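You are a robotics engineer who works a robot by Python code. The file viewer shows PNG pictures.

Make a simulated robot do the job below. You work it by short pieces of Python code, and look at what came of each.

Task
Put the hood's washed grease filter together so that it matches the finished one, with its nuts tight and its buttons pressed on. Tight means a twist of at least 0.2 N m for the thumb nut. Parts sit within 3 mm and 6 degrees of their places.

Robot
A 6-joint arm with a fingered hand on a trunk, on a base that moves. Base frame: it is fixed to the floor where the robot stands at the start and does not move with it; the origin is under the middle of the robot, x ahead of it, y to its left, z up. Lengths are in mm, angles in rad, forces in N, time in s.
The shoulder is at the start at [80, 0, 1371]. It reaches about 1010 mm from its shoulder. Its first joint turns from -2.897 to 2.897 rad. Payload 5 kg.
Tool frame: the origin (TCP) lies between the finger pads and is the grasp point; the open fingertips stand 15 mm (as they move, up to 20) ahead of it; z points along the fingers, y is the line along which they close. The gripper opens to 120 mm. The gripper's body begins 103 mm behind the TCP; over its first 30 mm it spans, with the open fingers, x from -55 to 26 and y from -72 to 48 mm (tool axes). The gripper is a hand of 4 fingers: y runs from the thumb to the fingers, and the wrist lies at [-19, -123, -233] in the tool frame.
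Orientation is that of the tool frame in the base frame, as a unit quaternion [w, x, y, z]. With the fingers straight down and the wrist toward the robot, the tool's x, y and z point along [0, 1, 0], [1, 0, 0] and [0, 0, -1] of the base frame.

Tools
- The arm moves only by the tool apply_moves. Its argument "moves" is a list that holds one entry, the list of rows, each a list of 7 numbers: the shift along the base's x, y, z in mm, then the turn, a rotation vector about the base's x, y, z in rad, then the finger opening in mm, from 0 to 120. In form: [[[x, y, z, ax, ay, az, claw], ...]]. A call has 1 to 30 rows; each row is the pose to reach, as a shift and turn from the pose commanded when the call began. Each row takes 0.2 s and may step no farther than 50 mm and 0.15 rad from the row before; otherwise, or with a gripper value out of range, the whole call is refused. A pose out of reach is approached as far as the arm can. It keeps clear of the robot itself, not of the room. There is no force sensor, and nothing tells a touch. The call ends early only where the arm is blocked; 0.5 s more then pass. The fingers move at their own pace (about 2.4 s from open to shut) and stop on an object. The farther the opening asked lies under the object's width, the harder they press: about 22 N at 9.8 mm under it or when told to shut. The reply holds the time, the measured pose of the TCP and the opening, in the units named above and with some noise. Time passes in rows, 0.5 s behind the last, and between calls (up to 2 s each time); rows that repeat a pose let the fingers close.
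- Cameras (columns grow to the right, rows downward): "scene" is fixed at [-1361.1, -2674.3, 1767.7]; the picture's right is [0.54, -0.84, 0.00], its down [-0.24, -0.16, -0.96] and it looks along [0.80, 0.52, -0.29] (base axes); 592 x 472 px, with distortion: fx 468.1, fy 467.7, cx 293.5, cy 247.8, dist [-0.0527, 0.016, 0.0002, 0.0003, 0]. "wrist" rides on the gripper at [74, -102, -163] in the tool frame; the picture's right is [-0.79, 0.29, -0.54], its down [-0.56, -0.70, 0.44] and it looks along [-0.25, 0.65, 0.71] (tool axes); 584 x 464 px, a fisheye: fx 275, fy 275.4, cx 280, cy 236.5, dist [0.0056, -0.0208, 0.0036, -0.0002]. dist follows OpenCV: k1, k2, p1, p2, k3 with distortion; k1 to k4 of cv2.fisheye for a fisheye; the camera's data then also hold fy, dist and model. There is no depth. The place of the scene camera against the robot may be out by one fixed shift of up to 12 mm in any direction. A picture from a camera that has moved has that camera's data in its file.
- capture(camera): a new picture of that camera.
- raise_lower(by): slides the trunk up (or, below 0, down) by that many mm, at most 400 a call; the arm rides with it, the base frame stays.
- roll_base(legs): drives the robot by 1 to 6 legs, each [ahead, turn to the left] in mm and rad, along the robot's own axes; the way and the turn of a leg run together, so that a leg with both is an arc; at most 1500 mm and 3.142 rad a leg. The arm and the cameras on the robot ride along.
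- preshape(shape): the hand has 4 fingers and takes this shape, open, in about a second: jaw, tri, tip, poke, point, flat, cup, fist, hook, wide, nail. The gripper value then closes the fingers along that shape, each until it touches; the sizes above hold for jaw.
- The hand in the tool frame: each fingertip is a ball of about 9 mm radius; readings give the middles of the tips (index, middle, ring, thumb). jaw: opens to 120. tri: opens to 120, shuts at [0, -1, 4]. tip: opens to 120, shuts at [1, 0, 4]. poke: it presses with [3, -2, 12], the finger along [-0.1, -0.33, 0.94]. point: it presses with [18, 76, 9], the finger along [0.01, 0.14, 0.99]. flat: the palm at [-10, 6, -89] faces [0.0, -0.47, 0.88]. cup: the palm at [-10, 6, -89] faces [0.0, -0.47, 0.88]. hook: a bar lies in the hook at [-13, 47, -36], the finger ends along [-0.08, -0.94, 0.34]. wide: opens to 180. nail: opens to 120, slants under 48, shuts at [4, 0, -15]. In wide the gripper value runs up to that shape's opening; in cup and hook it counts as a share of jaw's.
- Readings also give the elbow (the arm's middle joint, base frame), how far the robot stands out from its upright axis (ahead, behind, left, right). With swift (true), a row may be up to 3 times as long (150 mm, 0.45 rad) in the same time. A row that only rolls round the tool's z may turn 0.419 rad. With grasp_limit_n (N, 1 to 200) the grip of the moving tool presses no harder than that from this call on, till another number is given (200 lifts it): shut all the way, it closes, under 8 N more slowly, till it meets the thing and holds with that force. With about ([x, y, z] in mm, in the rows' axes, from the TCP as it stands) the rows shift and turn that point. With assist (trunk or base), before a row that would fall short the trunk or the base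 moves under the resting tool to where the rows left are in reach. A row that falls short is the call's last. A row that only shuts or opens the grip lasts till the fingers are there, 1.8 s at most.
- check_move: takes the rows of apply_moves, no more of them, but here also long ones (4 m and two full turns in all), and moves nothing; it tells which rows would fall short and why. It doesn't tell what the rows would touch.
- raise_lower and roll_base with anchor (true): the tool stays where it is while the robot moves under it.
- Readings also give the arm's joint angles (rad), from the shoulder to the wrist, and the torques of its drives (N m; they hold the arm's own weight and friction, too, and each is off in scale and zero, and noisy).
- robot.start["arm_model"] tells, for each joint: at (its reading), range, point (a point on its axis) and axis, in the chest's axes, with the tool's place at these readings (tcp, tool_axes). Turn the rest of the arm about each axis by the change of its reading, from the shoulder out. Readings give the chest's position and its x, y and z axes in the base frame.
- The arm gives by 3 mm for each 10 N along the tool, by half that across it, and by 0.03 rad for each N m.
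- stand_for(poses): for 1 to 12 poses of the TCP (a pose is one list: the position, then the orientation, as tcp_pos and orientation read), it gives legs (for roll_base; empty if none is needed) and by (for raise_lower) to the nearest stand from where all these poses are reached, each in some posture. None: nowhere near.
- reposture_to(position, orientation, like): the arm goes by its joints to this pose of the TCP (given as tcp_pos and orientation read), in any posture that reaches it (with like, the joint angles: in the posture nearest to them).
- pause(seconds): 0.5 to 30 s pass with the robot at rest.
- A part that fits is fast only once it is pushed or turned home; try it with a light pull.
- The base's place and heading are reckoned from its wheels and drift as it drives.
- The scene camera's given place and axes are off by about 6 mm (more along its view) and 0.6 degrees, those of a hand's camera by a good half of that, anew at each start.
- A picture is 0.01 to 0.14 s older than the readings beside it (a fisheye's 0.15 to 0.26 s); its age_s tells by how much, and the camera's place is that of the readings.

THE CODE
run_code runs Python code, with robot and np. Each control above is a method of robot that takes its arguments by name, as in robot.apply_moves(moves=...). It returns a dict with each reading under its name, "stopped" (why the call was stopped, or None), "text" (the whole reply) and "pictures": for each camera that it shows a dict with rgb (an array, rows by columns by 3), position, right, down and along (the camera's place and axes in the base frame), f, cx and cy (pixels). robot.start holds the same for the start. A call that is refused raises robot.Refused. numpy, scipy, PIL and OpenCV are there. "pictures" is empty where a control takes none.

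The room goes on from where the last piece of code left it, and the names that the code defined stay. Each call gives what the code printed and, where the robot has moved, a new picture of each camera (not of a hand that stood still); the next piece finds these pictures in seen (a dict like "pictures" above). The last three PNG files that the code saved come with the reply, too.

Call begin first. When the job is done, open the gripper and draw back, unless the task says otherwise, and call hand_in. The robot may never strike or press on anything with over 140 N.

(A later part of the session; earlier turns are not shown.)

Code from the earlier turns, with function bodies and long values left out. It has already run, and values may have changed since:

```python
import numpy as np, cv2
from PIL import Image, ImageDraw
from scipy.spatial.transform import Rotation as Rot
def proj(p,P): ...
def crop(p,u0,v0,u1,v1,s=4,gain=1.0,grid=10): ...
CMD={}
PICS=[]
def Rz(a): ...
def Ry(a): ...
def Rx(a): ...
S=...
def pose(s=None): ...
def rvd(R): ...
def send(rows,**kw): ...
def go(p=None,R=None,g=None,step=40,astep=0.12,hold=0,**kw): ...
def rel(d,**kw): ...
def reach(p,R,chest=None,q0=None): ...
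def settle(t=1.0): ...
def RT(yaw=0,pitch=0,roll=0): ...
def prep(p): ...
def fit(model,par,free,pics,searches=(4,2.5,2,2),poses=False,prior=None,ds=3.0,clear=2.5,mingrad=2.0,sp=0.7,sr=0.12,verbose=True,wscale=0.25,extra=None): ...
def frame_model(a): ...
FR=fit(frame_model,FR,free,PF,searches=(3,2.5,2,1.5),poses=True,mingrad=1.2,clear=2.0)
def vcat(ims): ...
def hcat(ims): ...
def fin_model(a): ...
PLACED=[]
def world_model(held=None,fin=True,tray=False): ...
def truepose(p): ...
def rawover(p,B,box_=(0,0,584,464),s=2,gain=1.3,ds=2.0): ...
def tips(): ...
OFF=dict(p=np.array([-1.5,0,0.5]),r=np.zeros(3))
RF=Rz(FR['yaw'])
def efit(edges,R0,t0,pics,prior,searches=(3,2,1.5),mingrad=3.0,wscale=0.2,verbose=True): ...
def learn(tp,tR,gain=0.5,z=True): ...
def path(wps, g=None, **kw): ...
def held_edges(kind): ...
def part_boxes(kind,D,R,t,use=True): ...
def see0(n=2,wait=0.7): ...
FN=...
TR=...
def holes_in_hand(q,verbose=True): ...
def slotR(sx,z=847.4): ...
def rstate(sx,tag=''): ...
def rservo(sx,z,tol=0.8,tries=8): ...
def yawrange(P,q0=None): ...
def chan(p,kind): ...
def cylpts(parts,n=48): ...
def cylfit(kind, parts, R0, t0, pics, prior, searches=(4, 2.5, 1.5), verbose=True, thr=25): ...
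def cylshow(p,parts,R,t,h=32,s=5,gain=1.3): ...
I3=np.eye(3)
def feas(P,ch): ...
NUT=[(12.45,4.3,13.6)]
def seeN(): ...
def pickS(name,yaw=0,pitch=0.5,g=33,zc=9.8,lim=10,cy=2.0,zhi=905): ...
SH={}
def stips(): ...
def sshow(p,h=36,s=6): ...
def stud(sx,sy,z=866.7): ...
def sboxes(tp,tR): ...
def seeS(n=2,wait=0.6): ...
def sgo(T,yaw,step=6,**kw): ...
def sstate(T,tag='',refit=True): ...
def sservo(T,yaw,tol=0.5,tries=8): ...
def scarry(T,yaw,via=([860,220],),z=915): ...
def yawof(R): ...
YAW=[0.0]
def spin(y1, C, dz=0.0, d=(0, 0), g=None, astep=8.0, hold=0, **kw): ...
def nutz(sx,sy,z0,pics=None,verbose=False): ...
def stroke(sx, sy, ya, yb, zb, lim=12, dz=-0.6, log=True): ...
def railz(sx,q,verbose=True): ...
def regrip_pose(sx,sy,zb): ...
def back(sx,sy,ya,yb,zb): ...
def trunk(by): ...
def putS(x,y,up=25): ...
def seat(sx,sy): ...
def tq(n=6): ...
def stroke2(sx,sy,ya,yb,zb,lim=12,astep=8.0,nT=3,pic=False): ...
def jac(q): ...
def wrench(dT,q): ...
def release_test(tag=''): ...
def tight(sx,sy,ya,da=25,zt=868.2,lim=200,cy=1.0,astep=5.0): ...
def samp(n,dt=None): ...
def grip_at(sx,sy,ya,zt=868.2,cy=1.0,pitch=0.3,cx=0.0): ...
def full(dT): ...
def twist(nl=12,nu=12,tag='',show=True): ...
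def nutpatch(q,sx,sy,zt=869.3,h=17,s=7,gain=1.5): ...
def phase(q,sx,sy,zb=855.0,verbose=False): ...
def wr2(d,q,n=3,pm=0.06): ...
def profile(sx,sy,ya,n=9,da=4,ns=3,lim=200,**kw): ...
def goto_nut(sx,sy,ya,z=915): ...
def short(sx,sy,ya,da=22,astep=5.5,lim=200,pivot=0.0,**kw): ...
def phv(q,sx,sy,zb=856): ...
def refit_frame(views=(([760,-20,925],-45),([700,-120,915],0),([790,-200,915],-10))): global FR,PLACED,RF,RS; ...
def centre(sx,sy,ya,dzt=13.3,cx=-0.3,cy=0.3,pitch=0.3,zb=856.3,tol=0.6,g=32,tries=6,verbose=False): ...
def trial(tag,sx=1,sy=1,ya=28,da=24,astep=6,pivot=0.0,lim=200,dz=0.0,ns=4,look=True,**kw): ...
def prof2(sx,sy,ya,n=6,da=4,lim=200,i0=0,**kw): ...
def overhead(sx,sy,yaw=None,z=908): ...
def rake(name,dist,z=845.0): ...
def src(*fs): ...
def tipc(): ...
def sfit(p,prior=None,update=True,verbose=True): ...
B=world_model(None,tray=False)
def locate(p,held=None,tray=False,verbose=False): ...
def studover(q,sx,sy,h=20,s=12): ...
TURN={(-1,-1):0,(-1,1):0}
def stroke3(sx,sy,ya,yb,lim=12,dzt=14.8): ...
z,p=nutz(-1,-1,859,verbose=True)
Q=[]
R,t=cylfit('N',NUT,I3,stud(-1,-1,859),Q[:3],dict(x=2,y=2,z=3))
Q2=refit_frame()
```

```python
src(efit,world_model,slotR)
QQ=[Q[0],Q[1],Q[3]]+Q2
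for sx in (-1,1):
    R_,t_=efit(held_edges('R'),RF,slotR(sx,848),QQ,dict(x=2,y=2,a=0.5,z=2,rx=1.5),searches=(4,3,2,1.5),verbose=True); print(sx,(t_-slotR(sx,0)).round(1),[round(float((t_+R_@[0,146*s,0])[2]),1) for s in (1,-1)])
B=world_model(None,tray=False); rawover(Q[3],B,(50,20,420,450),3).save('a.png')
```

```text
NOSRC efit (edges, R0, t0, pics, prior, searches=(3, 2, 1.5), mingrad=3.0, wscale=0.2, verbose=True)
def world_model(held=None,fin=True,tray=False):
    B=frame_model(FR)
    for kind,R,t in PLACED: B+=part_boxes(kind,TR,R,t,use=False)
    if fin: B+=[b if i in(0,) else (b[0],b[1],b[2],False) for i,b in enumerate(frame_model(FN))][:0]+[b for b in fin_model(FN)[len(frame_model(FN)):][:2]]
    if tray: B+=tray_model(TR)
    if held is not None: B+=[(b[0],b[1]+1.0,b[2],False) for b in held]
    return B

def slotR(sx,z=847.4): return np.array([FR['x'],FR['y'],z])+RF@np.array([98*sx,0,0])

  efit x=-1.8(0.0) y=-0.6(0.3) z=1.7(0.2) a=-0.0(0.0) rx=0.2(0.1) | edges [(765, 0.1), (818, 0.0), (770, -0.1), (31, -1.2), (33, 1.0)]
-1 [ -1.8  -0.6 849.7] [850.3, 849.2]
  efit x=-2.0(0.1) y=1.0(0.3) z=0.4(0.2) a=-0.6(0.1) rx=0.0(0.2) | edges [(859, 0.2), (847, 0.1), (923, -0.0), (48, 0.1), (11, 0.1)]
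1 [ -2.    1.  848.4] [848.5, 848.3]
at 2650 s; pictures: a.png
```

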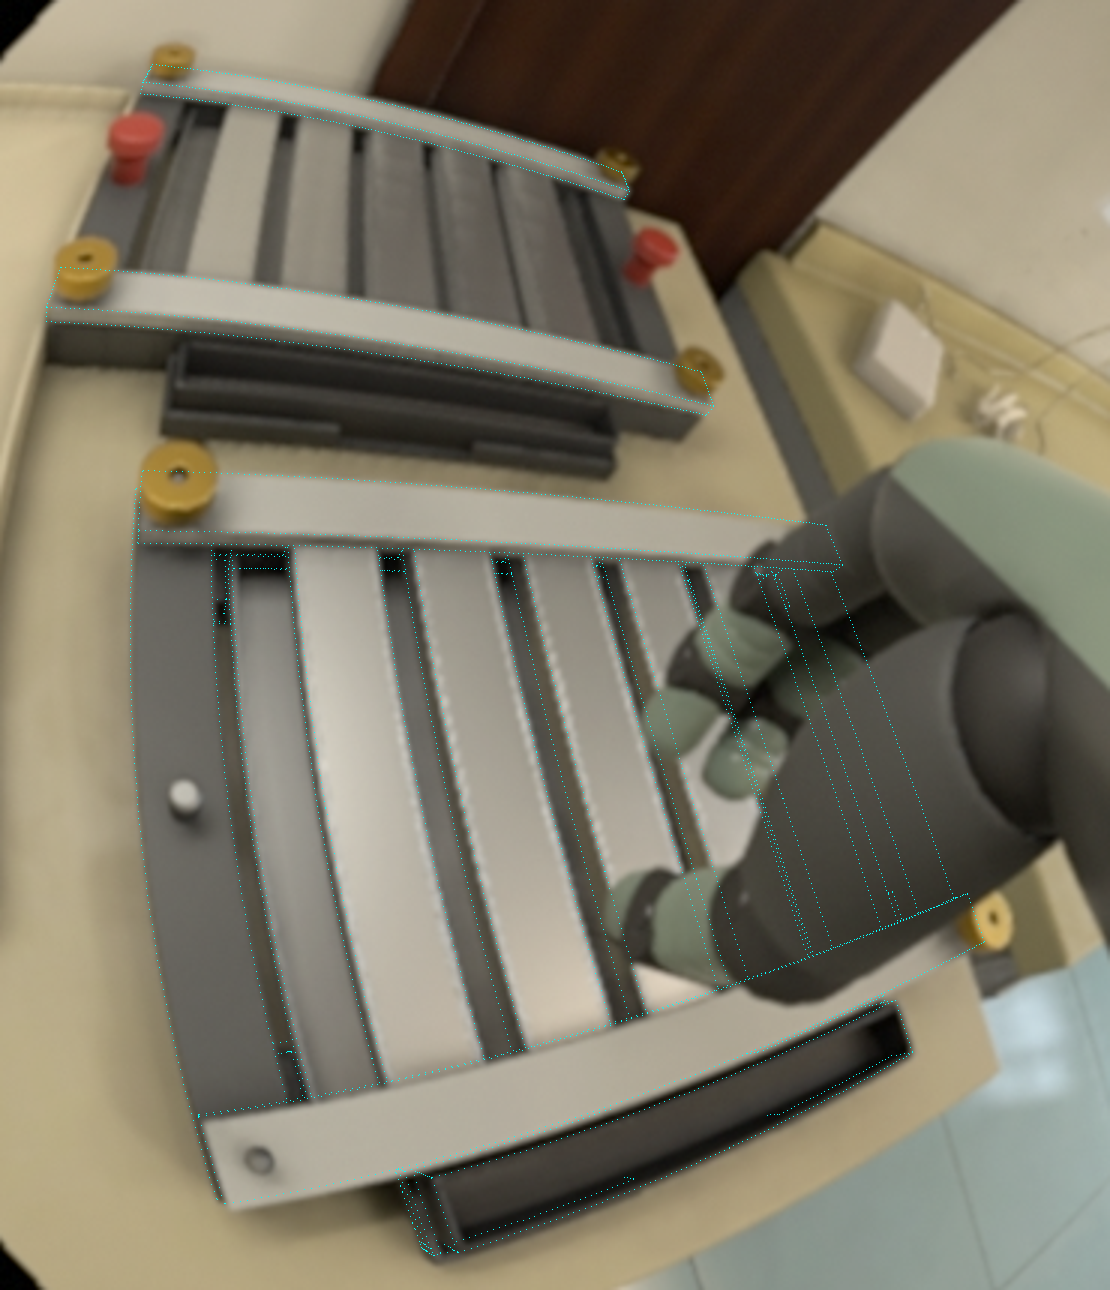

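```python
Q3=[]
for P,yaw in (([660,0,915],0),([640,20,900],-20),([650,40,915],-60)):
    r=reach(np.array(P,float),RT(yaw,0)); print(r['margin'],r['q']); 
    if r['margin']<0.05 or r['q'][1]<-0.25: continue
    go(CMD['p']*[1,1,0]+[0,0,915]); go([P[0],P[1],915],RT(yaw,0)); go(P); YAW[0]=yaw; Q3.append(see0())
go(CMD['p']*[1,1,0]+[0,0,915])
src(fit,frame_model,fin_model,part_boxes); print([(k,t.round(1)) for k,R,t in PLACED]); print(FN)
```

```text
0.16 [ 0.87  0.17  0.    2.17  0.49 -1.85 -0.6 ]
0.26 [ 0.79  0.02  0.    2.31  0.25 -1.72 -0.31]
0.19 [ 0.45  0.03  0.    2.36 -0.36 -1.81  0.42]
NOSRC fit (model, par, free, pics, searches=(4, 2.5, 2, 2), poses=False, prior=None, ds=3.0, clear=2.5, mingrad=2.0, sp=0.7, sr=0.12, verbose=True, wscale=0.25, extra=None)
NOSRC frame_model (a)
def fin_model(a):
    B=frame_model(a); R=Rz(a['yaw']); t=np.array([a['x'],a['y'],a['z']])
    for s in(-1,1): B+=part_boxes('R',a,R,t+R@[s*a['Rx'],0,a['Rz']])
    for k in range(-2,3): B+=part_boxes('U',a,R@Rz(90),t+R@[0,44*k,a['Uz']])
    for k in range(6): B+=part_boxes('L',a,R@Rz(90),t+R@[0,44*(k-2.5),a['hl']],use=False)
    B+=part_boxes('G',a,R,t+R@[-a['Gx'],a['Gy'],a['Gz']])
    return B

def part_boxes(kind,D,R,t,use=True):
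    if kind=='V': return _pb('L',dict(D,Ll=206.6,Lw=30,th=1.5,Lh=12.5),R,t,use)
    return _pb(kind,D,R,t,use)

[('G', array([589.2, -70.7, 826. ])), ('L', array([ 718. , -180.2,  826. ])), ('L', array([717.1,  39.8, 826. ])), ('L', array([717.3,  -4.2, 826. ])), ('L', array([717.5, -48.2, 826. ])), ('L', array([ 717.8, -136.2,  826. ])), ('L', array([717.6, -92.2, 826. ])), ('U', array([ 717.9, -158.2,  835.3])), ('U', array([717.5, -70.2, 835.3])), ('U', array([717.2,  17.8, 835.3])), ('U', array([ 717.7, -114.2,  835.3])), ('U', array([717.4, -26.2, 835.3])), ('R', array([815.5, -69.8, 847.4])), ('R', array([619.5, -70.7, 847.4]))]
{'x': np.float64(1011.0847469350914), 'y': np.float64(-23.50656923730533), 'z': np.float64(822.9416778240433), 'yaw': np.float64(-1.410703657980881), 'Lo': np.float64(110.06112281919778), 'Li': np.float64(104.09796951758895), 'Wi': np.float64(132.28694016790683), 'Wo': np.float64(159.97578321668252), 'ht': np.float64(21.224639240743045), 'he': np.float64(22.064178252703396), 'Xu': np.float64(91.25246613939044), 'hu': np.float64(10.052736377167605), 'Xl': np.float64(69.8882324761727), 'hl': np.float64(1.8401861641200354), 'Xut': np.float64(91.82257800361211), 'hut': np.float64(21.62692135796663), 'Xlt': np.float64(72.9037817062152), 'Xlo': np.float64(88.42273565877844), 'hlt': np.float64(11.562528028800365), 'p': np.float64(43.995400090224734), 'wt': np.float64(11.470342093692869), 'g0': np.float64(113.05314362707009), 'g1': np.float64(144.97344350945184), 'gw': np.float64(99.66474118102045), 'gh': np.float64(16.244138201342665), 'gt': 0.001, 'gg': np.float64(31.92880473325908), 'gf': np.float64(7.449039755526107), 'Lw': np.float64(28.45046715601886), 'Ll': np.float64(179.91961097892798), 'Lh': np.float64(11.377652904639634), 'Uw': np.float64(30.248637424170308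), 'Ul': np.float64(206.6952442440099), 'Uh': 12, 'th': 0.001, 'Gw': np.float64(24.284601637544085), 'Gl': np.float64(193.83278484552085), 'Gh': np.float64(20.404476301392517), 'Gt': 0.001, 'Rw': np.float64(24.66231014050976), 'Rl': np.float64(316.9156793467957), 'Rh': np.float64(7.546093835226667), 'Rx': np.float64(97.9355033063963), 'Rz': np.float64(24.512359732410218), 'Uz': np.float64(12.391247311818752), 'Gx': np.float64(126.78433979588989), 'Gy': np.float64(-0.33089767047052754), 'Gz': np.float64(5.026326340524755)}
at 2660 s; pictures: scene, wrist
```

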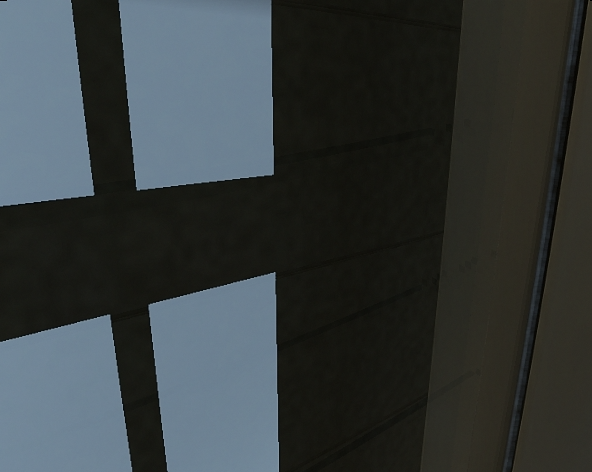

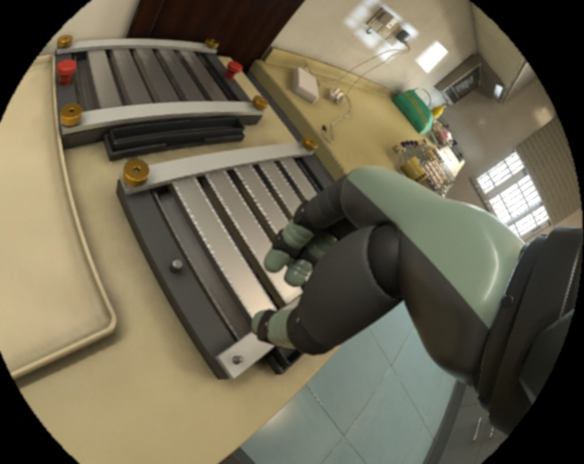

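```python
import time
QA=[Q[0],Q[1],Q[3]]+Q2+Q3
def asm(a,useF=True,useU=True):
    F=dict(FR,x=a['x'],y=a['y'],yaw=a['yaw']); R=Rz(a['yaw']); c=np.array([a['x'],a['y'],0]); B=[(b[0],b[1],b[2],useF and b[3]) for b in frame_model(F)]
    for s,k in ((-1,'n'),(1,'f')): B+=part_boxes('R',TR,Rz(a[k+'a'])@Rx(a[k+'r']),np.array([a[k+'x'],a[k+'y'],a[k+'z']]),use=True)
    for k in range(5): B+=part_boxes('U',TR,Rz(a['u%da'%k]+90)@Ry(a['u%dr'%k]),np.array([a['x'],a['u%dy'%k],a['u%dz'%k]]),use=useU)
    for k in range(6): B+=part_boxes('L',TR,R@Rz(90),c+R@[0,44*(k-2.5),826],use=False)
    B+=part_boxes('G',TR,R@GR,np.array([a['gx'],a['gy'],826.0]),use=False)
    Fn=dict(FN,x=a['Fx'],y=a['Fy'],yaw=a['Fyaw']); Bf=fin_model(Fn); nf=len(frame_model(Fn)); B+=[(b[0],b[1],b[2],False) for b in Bf[:nf]]+Bf[nf:nf+2]
    return B
GR=RF.T@[R for k,R,t in PLACED if k=='G'][0]
A=dict(x=716.0,y=-70.2,yaw=0.2,nx=617.8,ny=-71.2,nz=849.3,na=0.2,nr=0,fx=813.6,fy=-69.0,fz=848.4,fa=-0.3,fr=0,gx=587.7,gy=-70.7,Fx=FN['x'],Fy=FN['y'],Fyaw=FN['yaw'])
for k in range(5): A.update({'u%dy'%k:-70.2+44*(k-2),'u%dz'%k:835.6,'u%da'%k:0.2,'u%dr'%k:0.0})
free=[k for k in A if k not in('gx','gy')]
for q in QA: q['dx']=np.zeros(6)
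t0=time.time(); A1=fit(asm,A,free,QA,searches=(3,2,1.5),poses=True,mingrad=2.0,clear=2.0,wscale=0.3); print(time.time()-t0)
for q in QA: print(q['dx'].round(2))
rawover(Q3[0],asm(A1),(20,20,420,450),3).save('a.png')
```

```text
n [3558, 2450, 2429, 2342, 2739, 2496, 1400, 1591, 2419] mad 0.24 x=713.8(0.3) y=-70.2(0.2) yaw=0.0(0.1) nx=618.0(0.2) ny=-70.9(0.3) nz=847.8(0.3) na=0.2(0.1) nr=-0.0(0.1) fx=814.1(0.3) fy=-68.7(0.4) fz=847.8(0.3) fa=-0.3(0.1) fr=-0.1(0.1) Fx=1011.1(0.3) Fy=-24.2(0.4) Fyaw=-1.3(0.1) u0y=-158.4(0.3) u0z=835.6(0.2) u0a=0.3(0.1) u0r=2.4(0.2) u1y=-114.4(0.3) u1z=835.6(0.2) u1a=0.3(0.1) u1r=3.4(0.4) u2y=-70.7(0.2) u2z=835.3(0.1) u2a=0.2(0.0) u2r=2.2(0.3) u3y=-26.1(0.2) u3z=835.1(0.1) u3a=0.6(0.0) u3r=1.1(0.2) u4y=18.2(0.2) u4z=835.0(0.1) u4a=0.3(0.0) u4r=1.0(0.2)
25.404102325439453
[ 0.06 -0.4   0.   -0.06  0.07  0.02]
[ 0.4  -0.27  0.82 -0.16  0.08  0.05]
[-0.23  0.72 -0.66 -0.15  0.08  0.01]
[ 0.04  0.07  0.18 -0.04  0.04 -0.05]
[-1.07  0.95 -0.04 -0.07  0.02  0.02]
[-0.82  0.6   0.41 -0.23  0.08 -0.05]
[ 1.2  -0.08  0.68 -0.06 -0.01  0.  ]
[ 0.77 -0.81  1.14  0.04  0.17  0.07]
[-0.34 -0.77  0.13  0.01  0.12 -0.06]
at 2660 s; pictures: a.png
```

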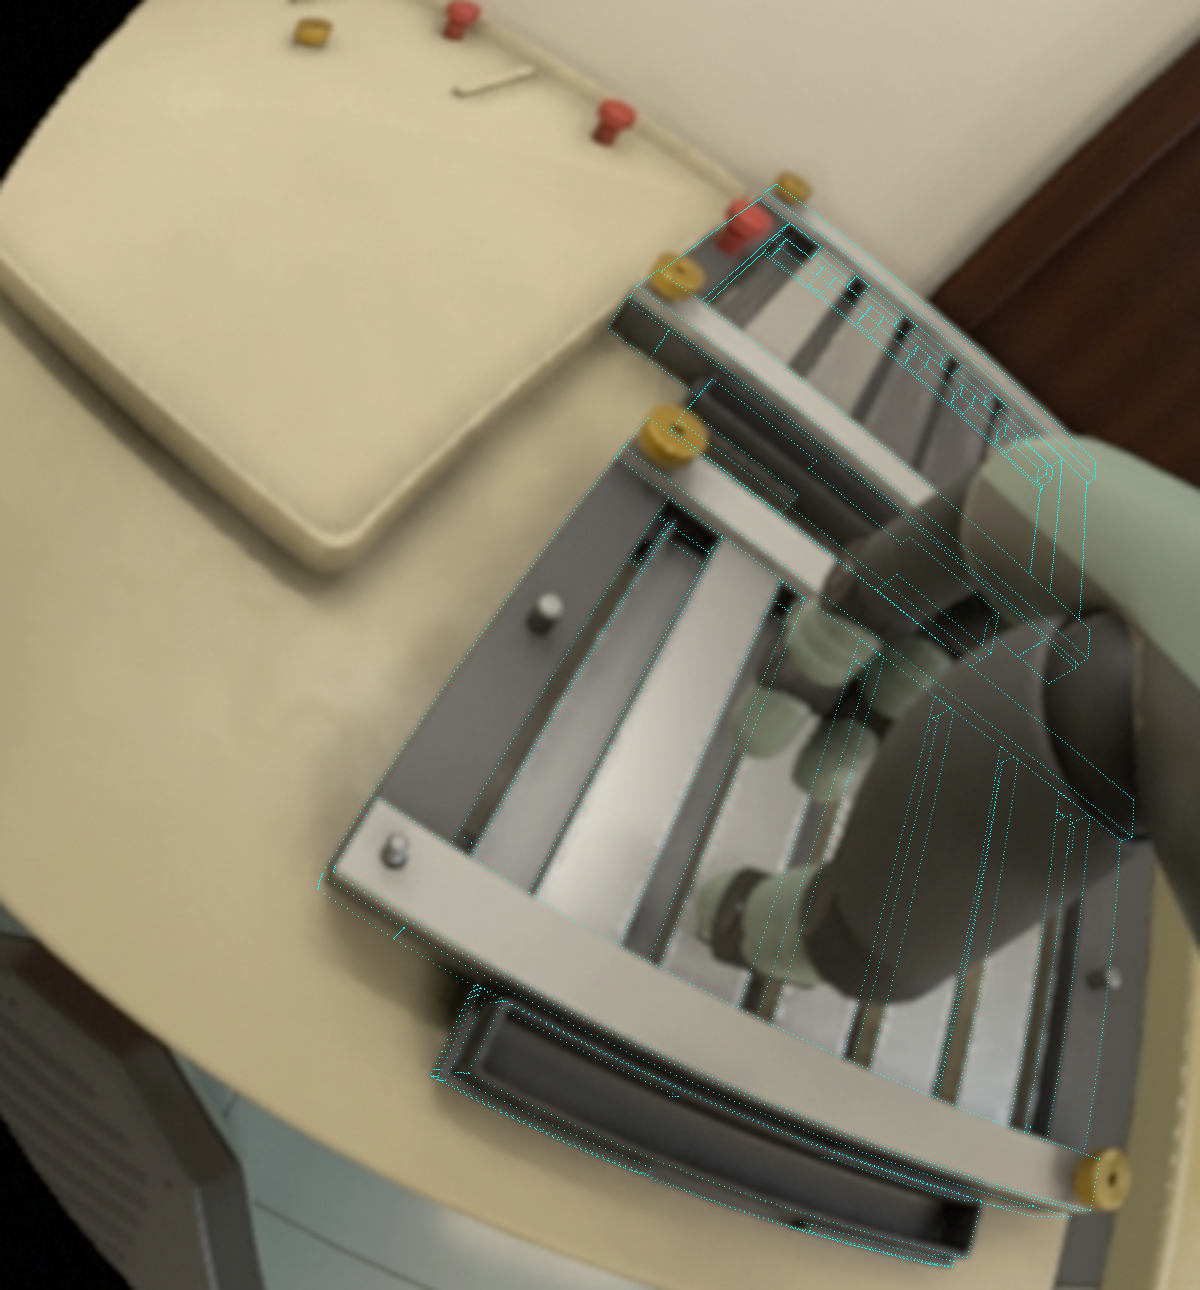

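```python
A1['x']=716.05; A1['yaw']=0.25
def asm2(a): 
    B=asm(a,useF=False); return B
for q in QA: q['dx']=np.zeros(6)
free2=[k for k in free if k not in('x','y','yaw')]
A2=fit(asm2,A1,free2,QA,searches=(2.5,1.5),poses=True,mingrad=2.0,clear=2.0,wscale=0.3)
FR.update(x=716.05,y=-70.3,yaw=0.25); RF=Rz(FR['yaw']); RS=RF@Rz(-90)
def world_model(held=None,fin=True,tray=False):
    B=asm2(A2)
    if held is not None: B+=[(b[0],b[1]+1.0,b[2],False) for b in held]
    return B
def locate(p,held=None,tray=False,verbose=False):
    p['dx']=np.zeros(6); prep(p); B=world_model(held)
    fit(lambda a:B,{},[],[p],searches=(3,2,1.5),poses=True,mingrad=2.0,clear=2.0,verbose=verbose,wscale=0.3)
    return truepose(p)
for i in (769,781,783,786,794):
    q={q['id']:q for q in PICS[-80:]}[i]; locate(q); print(i,len(fit.last[3][0]),q['dx'].round(2))
for q in QA: d=q['dx'].copy(); locate(q); print(len(fit.last[3][0]),d[:3].round(2),q['dx'][:3].round(2))
def pin(sy,z=858): return np.array([FR['x'],FR['y'],z])+RF@np.array([0,146.0*sy,0])
def cylover(q,c,parts,h=14,s=9,gain=1.5):
    cc=proj(q,c*[1,1,0]+[0,0,(parts[0][1]+parts[0][2])/2]); u0,v0=int(cc[0]-h),int(cc[1]-h); im=crop(q,u0,v0,u0+2*h,v0+2*h,s,gain,0); d=ImageDraw.Draw(im)
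    for w in cylpts(parts):
        for u,v in proj(q,w+c*[1,1,0]): x,y=(u-u0+.5)*s,(v-v0+.5)*s; d.ellipse((x-.6,y-.6,x+.6,y+.6),fill=(0,255,255))
    return im
V=[Q[3]]+Q3
vcat([hcat([cylover(q,stud(-1,1),[(2.8,855.4,866.7)]) for q in V]),hcat([cylover(q,pin(1),[(4.5,845,858)]) for q in V])]).save('a.png')
```

```text
n [3168, 2315, 2279, 2223, 2496, 2275, 1144, 1314, 2147] mad 0.20 nx=617.9(0.2) ny=-71.2(0.3) nz=847.8(0.3) na=0.2(0.1) nr=0.2(0.1) fx=813.8(0.3) fy=-68.7(0.4) fz=847.9(0.3) fa=-0.4(0.1) fr=-0.0(0.1) Fx=1010.8(0.3) Fy=-23.7(0.4) Fyaw=-1.4(0.1) u0y=-156.9(0.3) u0z=836.6(0.3) u0a=0.3(0.1) u0r=1.7(0.2) u1y=-113.1(0.3) u1z=836.5(0.3) u1a=0.3(0.1) u1r=2.4(0.4) u2y=-69.9(0.3) u2z=836.4(0.2) u2a=0.2(0.0) u2r=1.8(0.3) u3y=-25.6(0.3) u3z=836.5(0.3) u3a=0.6(0.0) u3r=0.9(0.2) u4y=18.6(0.2) u4z=836.5(0.3) u4a=0.2(0.0) u4r=0.5(0.2)
769 2931 [ 0.84  2.13 -0.62  0.02 -0.09  0.05]
781 3170 [ 0.29  1.57 -0.7   0.04 -0.1   0.01]
783 3169 [ 0.68  2.72 -1.86  0.05 -0.02  0.  ]
786 3163 [ 0.7   2.71 -1.85  0.06 -0.02  0.  ]
794 3138 [ 0.32  1.74 -0.78  0.05 -0.03  0.15]
3156 [ 0.06  0.7  -0.44] [ 0.05  0.7  -0.45]
2299 [0.44 0.29 0.18] [0.43 0.29 0.18]
2277 [-0.42  0.47 -0.73] [-0.42  0.46 -0.76]
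2210 [-0.18 -0.36  0.01] [-0.18 -0.36  0.  ]
2519 [-1.19  1.44 -0.29] [-1.18  1.44 -0.29]
2269 [-1.    1.4  -0.25] [-0.99  1.4  -0.25]
1193 [ 1.54 -0.29  0.38] [ 1.55 -0.26  0.37]
1309 [ 1.06 -1.64  0.54] [ 1.06 -1.64  0.53]
2149 [-0.31 -2.03 -0.49] [-0.31 -2.02 -0.47]
at 2660 s; pictures: a.png
```

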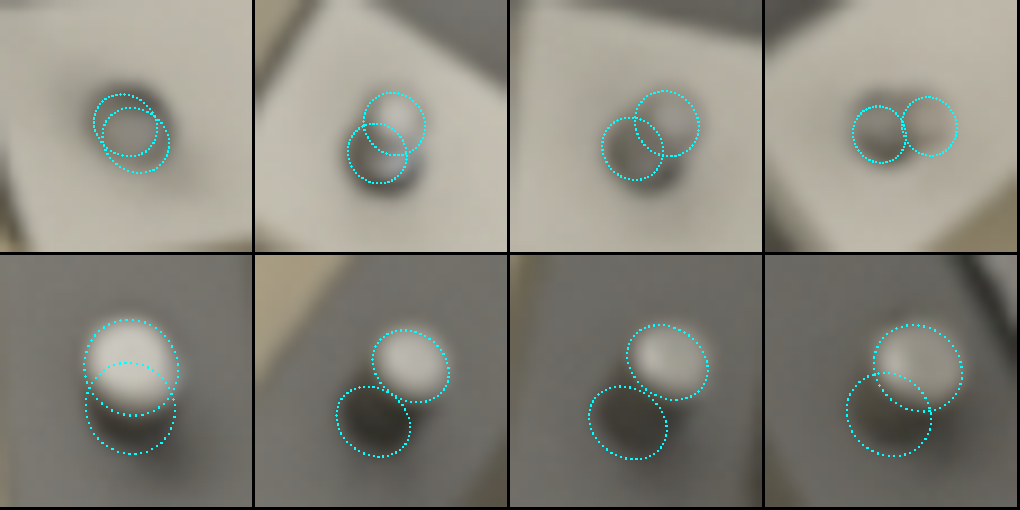

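```python
tt=np.array([[12.2,15.5,5.8],[-10.7,17.9,3.5],[-0.5,-20.1,2.3]])
for pt in (-3,0.5,3): print(pt,(tt@RT(0,pt).T)[:,2].round(1))
PT=[0.5]
def sgo(T,yaw,step=6,**kw):
    R=RT(yaw,PT[0]); P=T-R@SH['t']; return go(P-OFF['p'],Rot.from_rotvec(-OFF['r']).as_matrix()@R,step=step,**kw)
def scarry(T,yaw,via=([860,220],),z=915,v=25):
    R=RT(yaw,PT[0]); P=T-R@SH['t']
    path([(CMD['p']*[1,1,0]+[0,0,z],None,12,0.1)]+[([w[0],w[1],z],None,v,0.1) for w in via]+[([P[0],P[1],z],R,v,0.08),(P-OFF['p'],R,10,0.1)])
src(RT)
```

```text
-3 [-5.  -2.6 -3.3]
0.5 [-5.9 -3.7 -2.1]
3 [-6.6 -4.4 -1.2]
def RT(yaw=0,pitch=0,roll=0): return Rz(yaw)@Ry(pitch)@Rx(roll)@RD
at 2660 s; pictures: none, as the robot has not moved
```

```python
PT[0]=-2.0
path([([760,150,915],RT(0,-2),35,0.12),([900,400,915],None,35,0.1)])
p=pickS('n2',0,-2.0,g=33,zc=8.6,lim=10,zhi=890)
rel([0,0,15],step=5); p2,tp,tR=seeN(); sfit(p2); stips(); print(tipc()); hcat([sshow(p),sshow(p2)]).save('a.png')
```

```text
approach [ 0.8 -2.5 -0.2] n 44 [981.5 450.7 827.4]
  approach [ 0.5 -0.2  0.5] n 43 [982.3 451.2 827.4]
  approach [ 0.9  0.3 -0.2] n 49 [982.3 449.4 827.4]
  closed [-0.5  1.9  2.3] [-0.8 -0.3  3. ] 16.3 [[12.3, 14.2, 5.4], [-11.6, 17.3, 4.2], [-0.5, -20.8, 3.2]] [ 0.1 -3.5  0.1 -2.3  0.  -0.  -0.1]
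  cylfit n 37 mad 0.51 x=-3.0(0.3) y=0.8(0.2)
  tips r [19.9 20.7 20.3] z [10.1 11.5 11.2] nut in tool [-1.  -0.9 15.1]
  cylfit n 37 mad 0.62 x=-0.0(0.3) y=0.2(0.3) z=-0.9(0.6)
  tips r [20.1 20.3 20.5] z [10.9 12.4 12. ] nut in tool [-1.4 -0.7 15.9]
(array([-1.758, -0.499]), np.float64(20.33944128421495))
at 2675 s; pictures: scene, wrist, a.png
```

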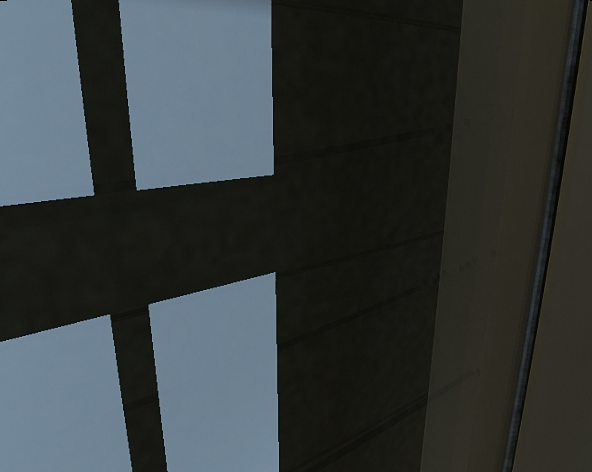

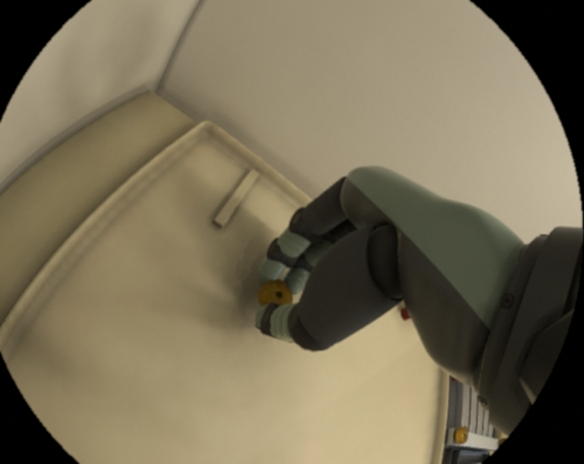

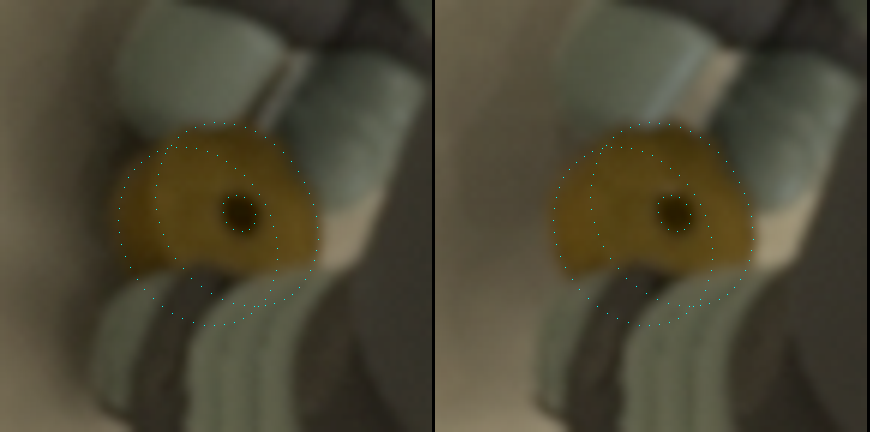

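```python
def chk():
    p,tp,tR=seeN(); sfit(p,verbose=False); print(CMD['p'].round(0),SH['t'].round(1),tipc()[1].round(2),tips()); return p
R=RT(0,PT[0]); go([930,400,872],R,step=12); a=chk(); go([800,280,872],R,step=20); b=chk()
hcat([crop(q,245,260,305,320,6,1.4,0) for q in (p2,a,b)]).save('a.png')
for y in (0,-10,-20): r=reach(stud(-1,1,872),RT(y,PT[0])); print(y,r['margin'],r['q'])
```

```text
[930. 400. 872.] [-0.7 -2.  14.8] 20.51 [[11.4, 14.8, 5.2], [-11.2, 15.8, 3.9], [-0.6, -22.3, 4.1]]
[800. 280. 872.] [-0.5 -1.6 14.7] 19.84 [[11.7, 14.5, 4.7], [-11.4, 15.2, 3.6], [-0.2, -21.1, 4.2]]
0 0.24 [ 0.83 -0.11  0.    2.33  0.48 -1.7  -0.62]
-10 0.2 [ 0.78 -0.15  0.    2.37  0.36 -1.62 -0.46]
-20 0.17 [ 0.7  -0.18  0.    2.4   0.21 -1.57 -0.27]
at 2681 s; pictures: scene, wrist, a.png
```

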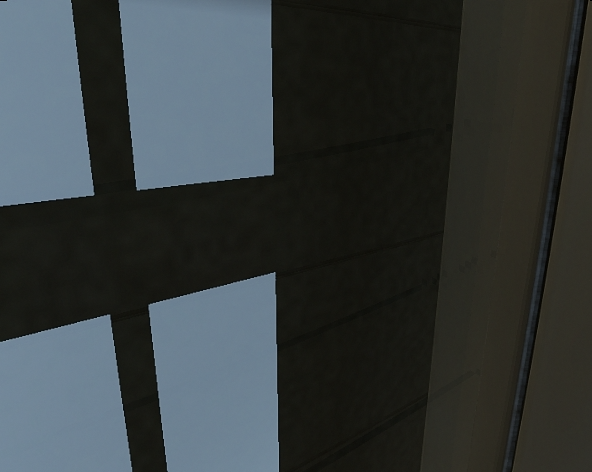

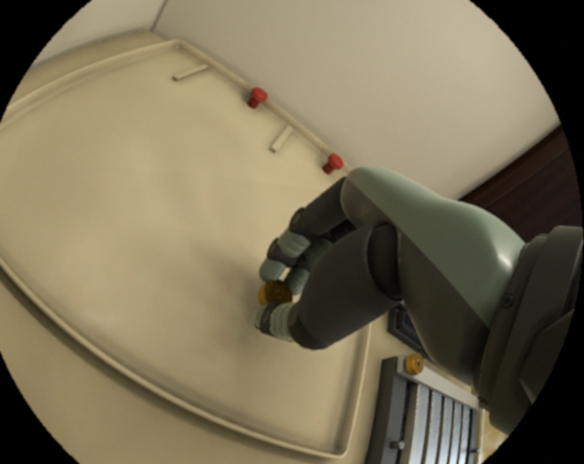

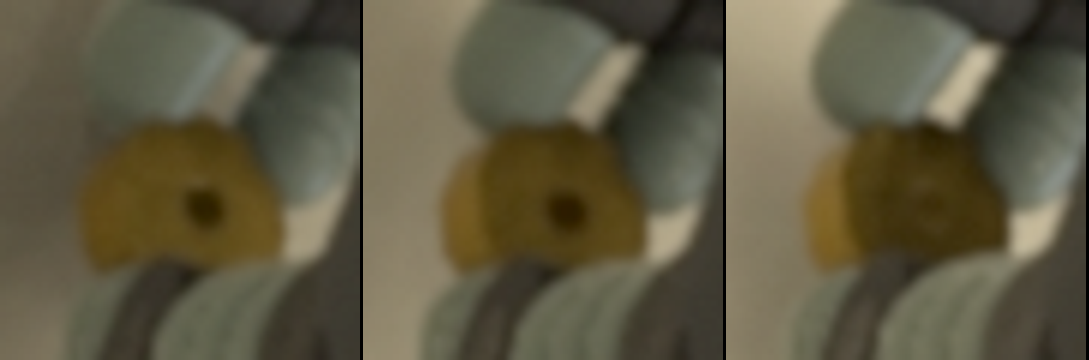

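```python
OFF['p']=np.array([0.5,0,0.0]); R=RT(15,PT[0]); T=stud(-1,1,878); P=T-R@SH['t']
path([([740,200,893],None,18,0.08),([650,120,893],R,18,0.06),(P-OFF['p'],R,8,0.06)])
p,tp,tR,e=sstate(T); learn(tp,tR); print(SH['t'].round(1),tips()); a=cylover(p,stud(-1,1),[(2.8,855.4,866.7)],30,7)
p,ok=sservo(stud(-1,1,871),15,tol=0.6,tries=6); print(ok,SH['t'].round(1),tips(),S['joint angles']); hcat([a,sshow(p,30,7)]).save('a.png')
```

```text
pic 819 n 1091 base z 878.0 err [-1.5 -1. ] t-c [-1.  -0.9 -0.3] inhand [-0.2 -0.3] T [9.14, 6.59, 0.52, 0.39] gap 15.6
[-0.5 -1.6 14.4] [[11.7, 14.5, 4.7], [-11.4, 15.2, 3.6], [-0.2, -21.1, 4.2]]
   pic 820 n 1296 base z 870.6 err [0.4 0.3] t-c [ 0.2 -0.1 -0.6] inhand [-0.2 -0.3] T [9.11, 7.13, 0.53, 0.39] gap 15.6
True [-0.5 -1.6 14.3] [[11.7, 14.5, 4.7], [-11.4, 15.2, 3.6], [-0.2, -21.1, 4.2]] [0.88, -0.01, 0.0, 2.274, 0.635, -1.861, -0.812]
at 2687 s; pictures: scene, wrist, a.png
```

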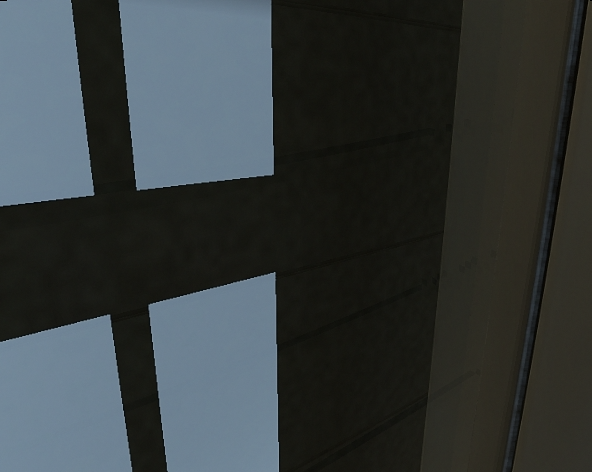

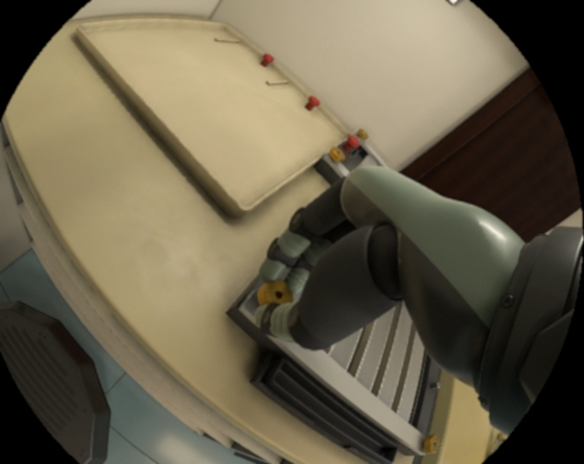

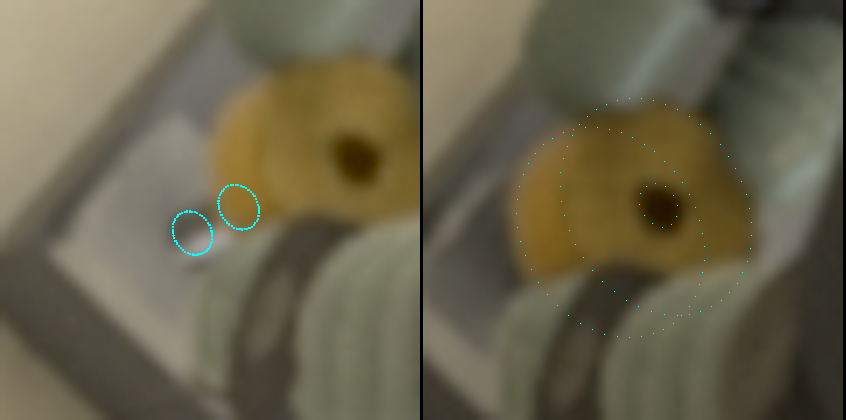

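```python
def lower(sx,sy,n=8,d=2.0,zmin=858.0,T=None):
    T=stud(sx,sy) if T is None else T
    for i in range(n):
        rel([0,0,-d],step=d); p,tp,tR,e=sstate(T); ez=(pose()[0]-CMD['p']); print('     enc',ez.round(1),SH['t'].round(1))
        if ez[2]>1.0 or e[2]+T[2]<zmin: break
    return p,e[2]+T[2]
rel([-0.6,-0.5,0],step=2); p,z=lower(-1,1); sshow(p,30,7).save('a.png')
```

```text
pic 821 n 1277 base z 869.8 err [-0.7  0.4] t-c [-0.4  0.5  0.5] inhand [-0.2 -0.3] T [9.42, 7.2, 0.49, 0.38] gap 15.6
     enc [ 0.1  0.6 -0. ] [-0.5 -1.6 14.2]
   pic 822 n 1109 base z 867.1 err [-0. -0.] t-c [ 0.3 -0.1 -0.3] inhand [-0.1 -0.2] T [9.16, 6.38, 0.51, 0.38] gap 15.6
     enc [-0.4  0.2 -1.4] [-0.4 -1.6 14.2]
   pic 823 n 1090 base z 866.0 err [-0.5  0.5] t-c [-0.1  0.4  0.7] inhand [-0.1 -0.2] T [8.97, 7.08, 0.52, 0.31] gap 15.6
     enc [ 0.  -0.6 -0.6] [-0.4 -1.6 14.3]
   pic 824 n 1071 base z 862.8 err [ 0.2 -0.1] t-c [ 0.5 -0.3 -0.4] inhand [-0.1 -0. ] T [9.38, 6.94, 0.46, 0.53] gap 16.4
     enc [-0.6  0.  -0. ] [-0.2 -1.5 14.4]
   pic 825 n 1063 base z 860.9 err [ 0.6 -0.9] t-c [ 0.3 -0.1  0.6] inhand [0.  0.3] T [8.69, 7.38, 0.58, 0.32] gap 16.8
     enc [ 0.7  0.1 -0.5] [-1.3 -1.2 15.3]
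   pic 826 n 1026 base z 859.7 err [1.  0.1] t-c [-0.   0.5  1.6] inhand [0.1 0.3] T [8.99, 5.7, 0.47, 0.36] gap 17.1
     enc [-0.5  1.4  1.6] [-1.2 -0.5 15.5]
at 2694 s; pictures: scene, wrist, a.png
```

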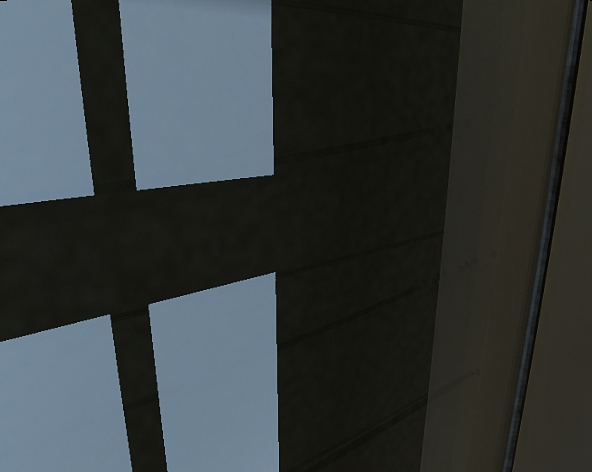

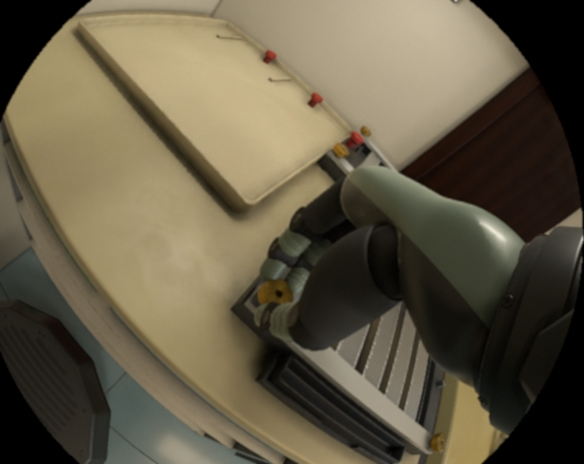

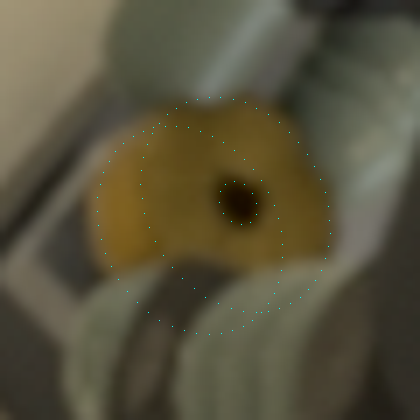

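```python
YAW[0]=15; C=CMD['p']+CMD['R']@np.array([-0.8,-0.5,15]); C[2]=0; q=S['joint angles']
rows=[]
for y in range(25,-101,-8):
    a=y-15; P=C+Rz(a)@(CMD['p']-C); R=Rz(a)@CMD['R']; r=reach(P,R,q0=q); q=r['q']; print(y,r['margin'],r['err'],r['q'])
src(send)
```

```text
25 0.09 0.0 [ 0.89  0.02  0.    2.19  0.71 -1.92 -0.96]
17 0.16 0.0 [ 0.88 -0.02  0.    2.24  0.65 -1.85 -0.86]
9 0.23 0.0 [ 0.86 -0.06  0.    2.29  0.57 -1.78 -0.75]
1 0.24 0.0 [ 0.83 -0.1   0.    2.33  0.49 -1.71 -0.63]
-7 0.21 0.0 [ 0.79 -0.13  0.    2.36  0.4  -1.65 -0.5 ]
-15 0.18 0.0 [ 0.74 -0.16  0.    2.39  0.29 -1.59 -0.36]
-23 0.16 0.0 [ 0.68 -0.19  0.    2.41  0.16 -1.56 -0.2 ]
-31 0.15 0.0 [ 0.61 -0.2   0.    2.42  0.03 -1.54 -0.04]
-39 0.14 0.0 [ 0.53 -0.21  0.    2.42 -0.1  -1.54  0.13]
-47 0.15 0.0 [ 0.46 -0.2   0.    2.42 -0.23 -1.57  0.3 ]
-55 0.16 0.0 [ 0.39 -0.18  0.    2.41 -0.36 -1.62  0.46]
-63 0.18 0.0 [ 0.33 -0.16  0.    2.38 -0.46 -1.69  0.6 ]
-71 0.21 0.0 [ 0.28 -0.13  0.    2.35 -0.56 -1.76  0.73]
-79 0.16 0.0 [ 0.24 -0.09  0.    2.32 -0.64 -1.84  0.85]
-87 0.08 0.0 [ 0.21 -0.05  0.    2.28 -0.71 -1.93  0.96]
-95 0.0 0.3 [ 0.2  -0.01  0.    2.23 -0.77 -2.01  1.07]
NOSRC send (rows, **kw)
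at 2694 s; pictures: none, as the robot has not moved
```

```python
rel([0,0,0.5],step=1); C=CMD['p']+CMD['R']@np.array([-0.8,-0.5,15])
for y in (-15,-45,-78):
    spin(y,C,dz=-0.1); settle(0.5); rp,rR=pose(); print(y,(rp-CMD['p']).round(1),'lag %.2f'%rvd(rR@CMD['R'].T)[2],S['joint torques'][4:],tips(),S['joint angles'])
TURN[(-1,1)]=93
go(g=32,hold=1); SH.clear(); spin(18,C,dz=1.5); z,p=nutz(-1,1,860,verbose=True); print(z); print(cylfit('N',NUT,I3,stud(-1,1,860),[p],dict(x=2,y=2))[1]-stud(-1,1,860)); a=cylshow(p,NUT,I3,stud(-1,1,z),36,6)
for i in range(4): p=stroke3(-1,1,18,-80)
hcat([a,cylshow(p,NUT,I3,stud(-1,1,859),36,6)]).save('a.png')
```

```text
-15 [-0.5  1.4  1.5] lag 0.06 [-0.32, 1.06, 0.24] [[11.9, 15.3, 4.1], [-11.1, 17.1, 5.2], [-1.4, -20.7, 4.1]] [0.745, -0.164, 0.0, 2.391, 0.29, -1.597, -0.365]
-45 [-0.6  1.2  1.5] lag -0.01 [-1.07, 0.7, 0.13] [[11.9, 15.3, 4.1], [-11.3, 16.7, 3.7], [-0.4, -21.0, 3.8]] [0.485, -0.199, 0.0, 2.424, -0.197, -1.567, 0.251]
-78 [-0.7  1.1  0.5] lag 0.02 [-1.04, 0.21, 0.32] [[11.6, 14.5, 5.3], [-11.1, 15.8, 3.8], [-1.8, -21.3, 4.0]] [0.25, -0.096, 0.0, 2.327, -0.632, -1.833, 0.836]
  cylfit n 52 mad 0.46 x=0.0(0.1) y=0.1(0.1) z=1.3(0.4)
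861.3170818031703
  cylfit n 52 mad 0.70 x=1.1(0.3) y=0.1(0.2)
[1.094 0.128 0.   ]
  turn 191 centre e [-0.8  0.2  0.5] nut-stud [1.5 0. ] n 1253 lag -0.12 e [-0.7 -0.3 -0.3] T [-0.73, 1.22, 0.55] tips [[12.2, 15.5], [-12.8, 16.6], [0.1, -20.6]]
  turn 289 centre e [-0.7  0.   0.1] nut-stud [1.2 0. ] n 1251 lag -0.12 e [-0.7  0.5 -0.3] T [-1.33, 1.13, 0.5] tips [[10.8, 18.1], [-11.7, 17.2], [0.2, -19.2]]
  turn 387 centre e [ 0.2 -0.7  0. ] nut-stud [1.4 0.2] n 1241 lag -0.46 e [-2.1 -2.2 -0.4] T [-0.19, 0.62, 0.49] tips [[12.5, 15.8], [-11.7, 15.9], [-1.0, -21.7]]
  turn 485 centre e [-0.9 -0.4  0.5] nut-stud [1.6 0. ] n 1241 lag -0.24 e [-1.8 -0.8  0. ] T [-0.36, 1.11, 0.51] tips [[11.2, 17.5], [-11.4, 16.3], [0.0, -20.6]]
at 2751 s; pictures: scene, wrist, a.png
```

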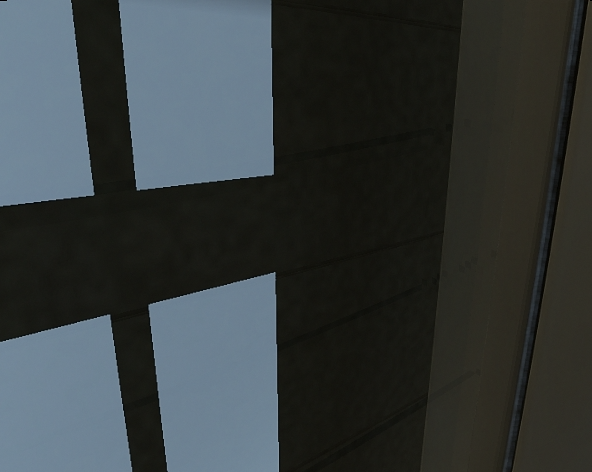

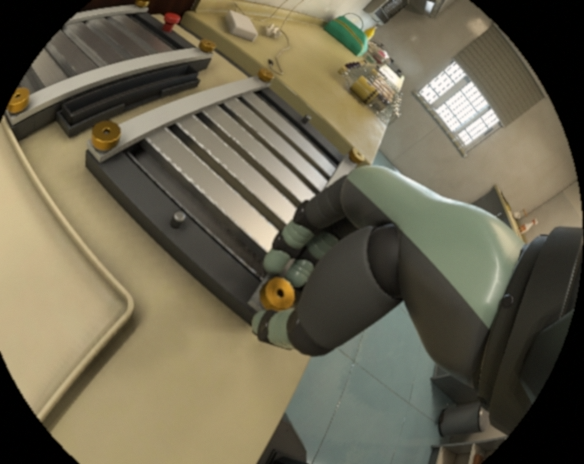

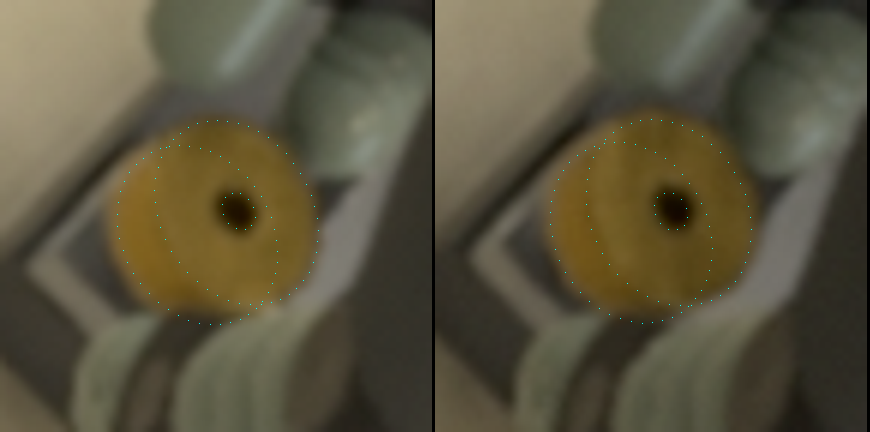

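```python
HZ=[]
def stroke3(sx,sy,ya,yb,lim=12,dzt=14.8):
    zb=max(860.2-TURN[(sx,sy)]/360,856.0)
    p,Cc,e=centre(sx,sy,ya,dzt=dzt,zb=zb,tol=0.7,tries=4); tp,tR=truepose(p); t=Cc-CMD['p']+tp; HZ.append((sx,sy,TURN[(sx,sy)],p))
    go(g=0,hold=2,grasp_limit_n=lim); t0=tips(); spin(yb,Cc,dz=-abs(yb-ya)/360); settle(0.5); rp,rR=pose(); TURN[(sx,sy)]+=ya-yb
    print('  turn',TURN[(sx,sy)],'centre e',e.round(1),'nut-stud',(t-stud(sx,sy,zb))[:2].round(1),'lag %.2f'%rvd(rR@CMD['R'].T)[2],'e',(rp-CMD['p']).round(1),'T',S['joint torques'][4:],'tips',[v[:2] for v in tips()])
    go(g=32,hold=1); return p
for i in range(4): p=stroke3(-1,1,18,-80)
hcat([cylshow(h[3],NUT,I3,stud(-1,1,860),36,5) for h in (HZ[0],HZ[-1])]).save('a.png')
for h in HZ: print(h[2],cylfit('N',NUT,I3,stud(-1,1,859.5)+[1.1,0.1,0],[h[3]],dict(x=.05,y=.05,z=3),verbose=False)[1][2].round(2))
```

```text
turn 583 centre e [-0.1  0.5  0.1] nut-stud [ 1.1 -0.2] lag -0.01 e [-0.1 -0.3 -0.7] T [-0.87, 0.61, 0.44] tips [[11.8, 15.7], [-10.6, 17.4], [-0.1, -20.4]]
  turn 681 centre e [-0.4  0.6  0.5] nut-stud [1.7 0.1] lag -0.01 e [-1.9 -0.7 -0.1] T [-0.91, 0.79, 0.4] tips [[11.9, 16.1], [-11.3, 16.6], [0.8, -21.6]]
  turn 779 centre e [-0.2  0.1 -0.6] nut-stud [ 1.3 -0.1] lag -0.12 e [-1.5 -0.8  1. ] T [-1.21, 1.31, 0.62] tips [[12.1, 15.6], [-11.6, 17.4], [-0.9, -20.0]]
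  turn 877 centre e [ 0.2 -0.1  0.4] nut-stud [ 1.5 -0.2] lag -0.01 e [-1.2  0.  -0.1] T [-0.8, 0.67, 0.28] tips [[12.0, 16.7], [-12.2, 16.3], [0.7, -19.7]]
485 859.05
583 859.46
681 858.76
779 858.7
at 2797 s; pictures: scene, wrist, a.png
```

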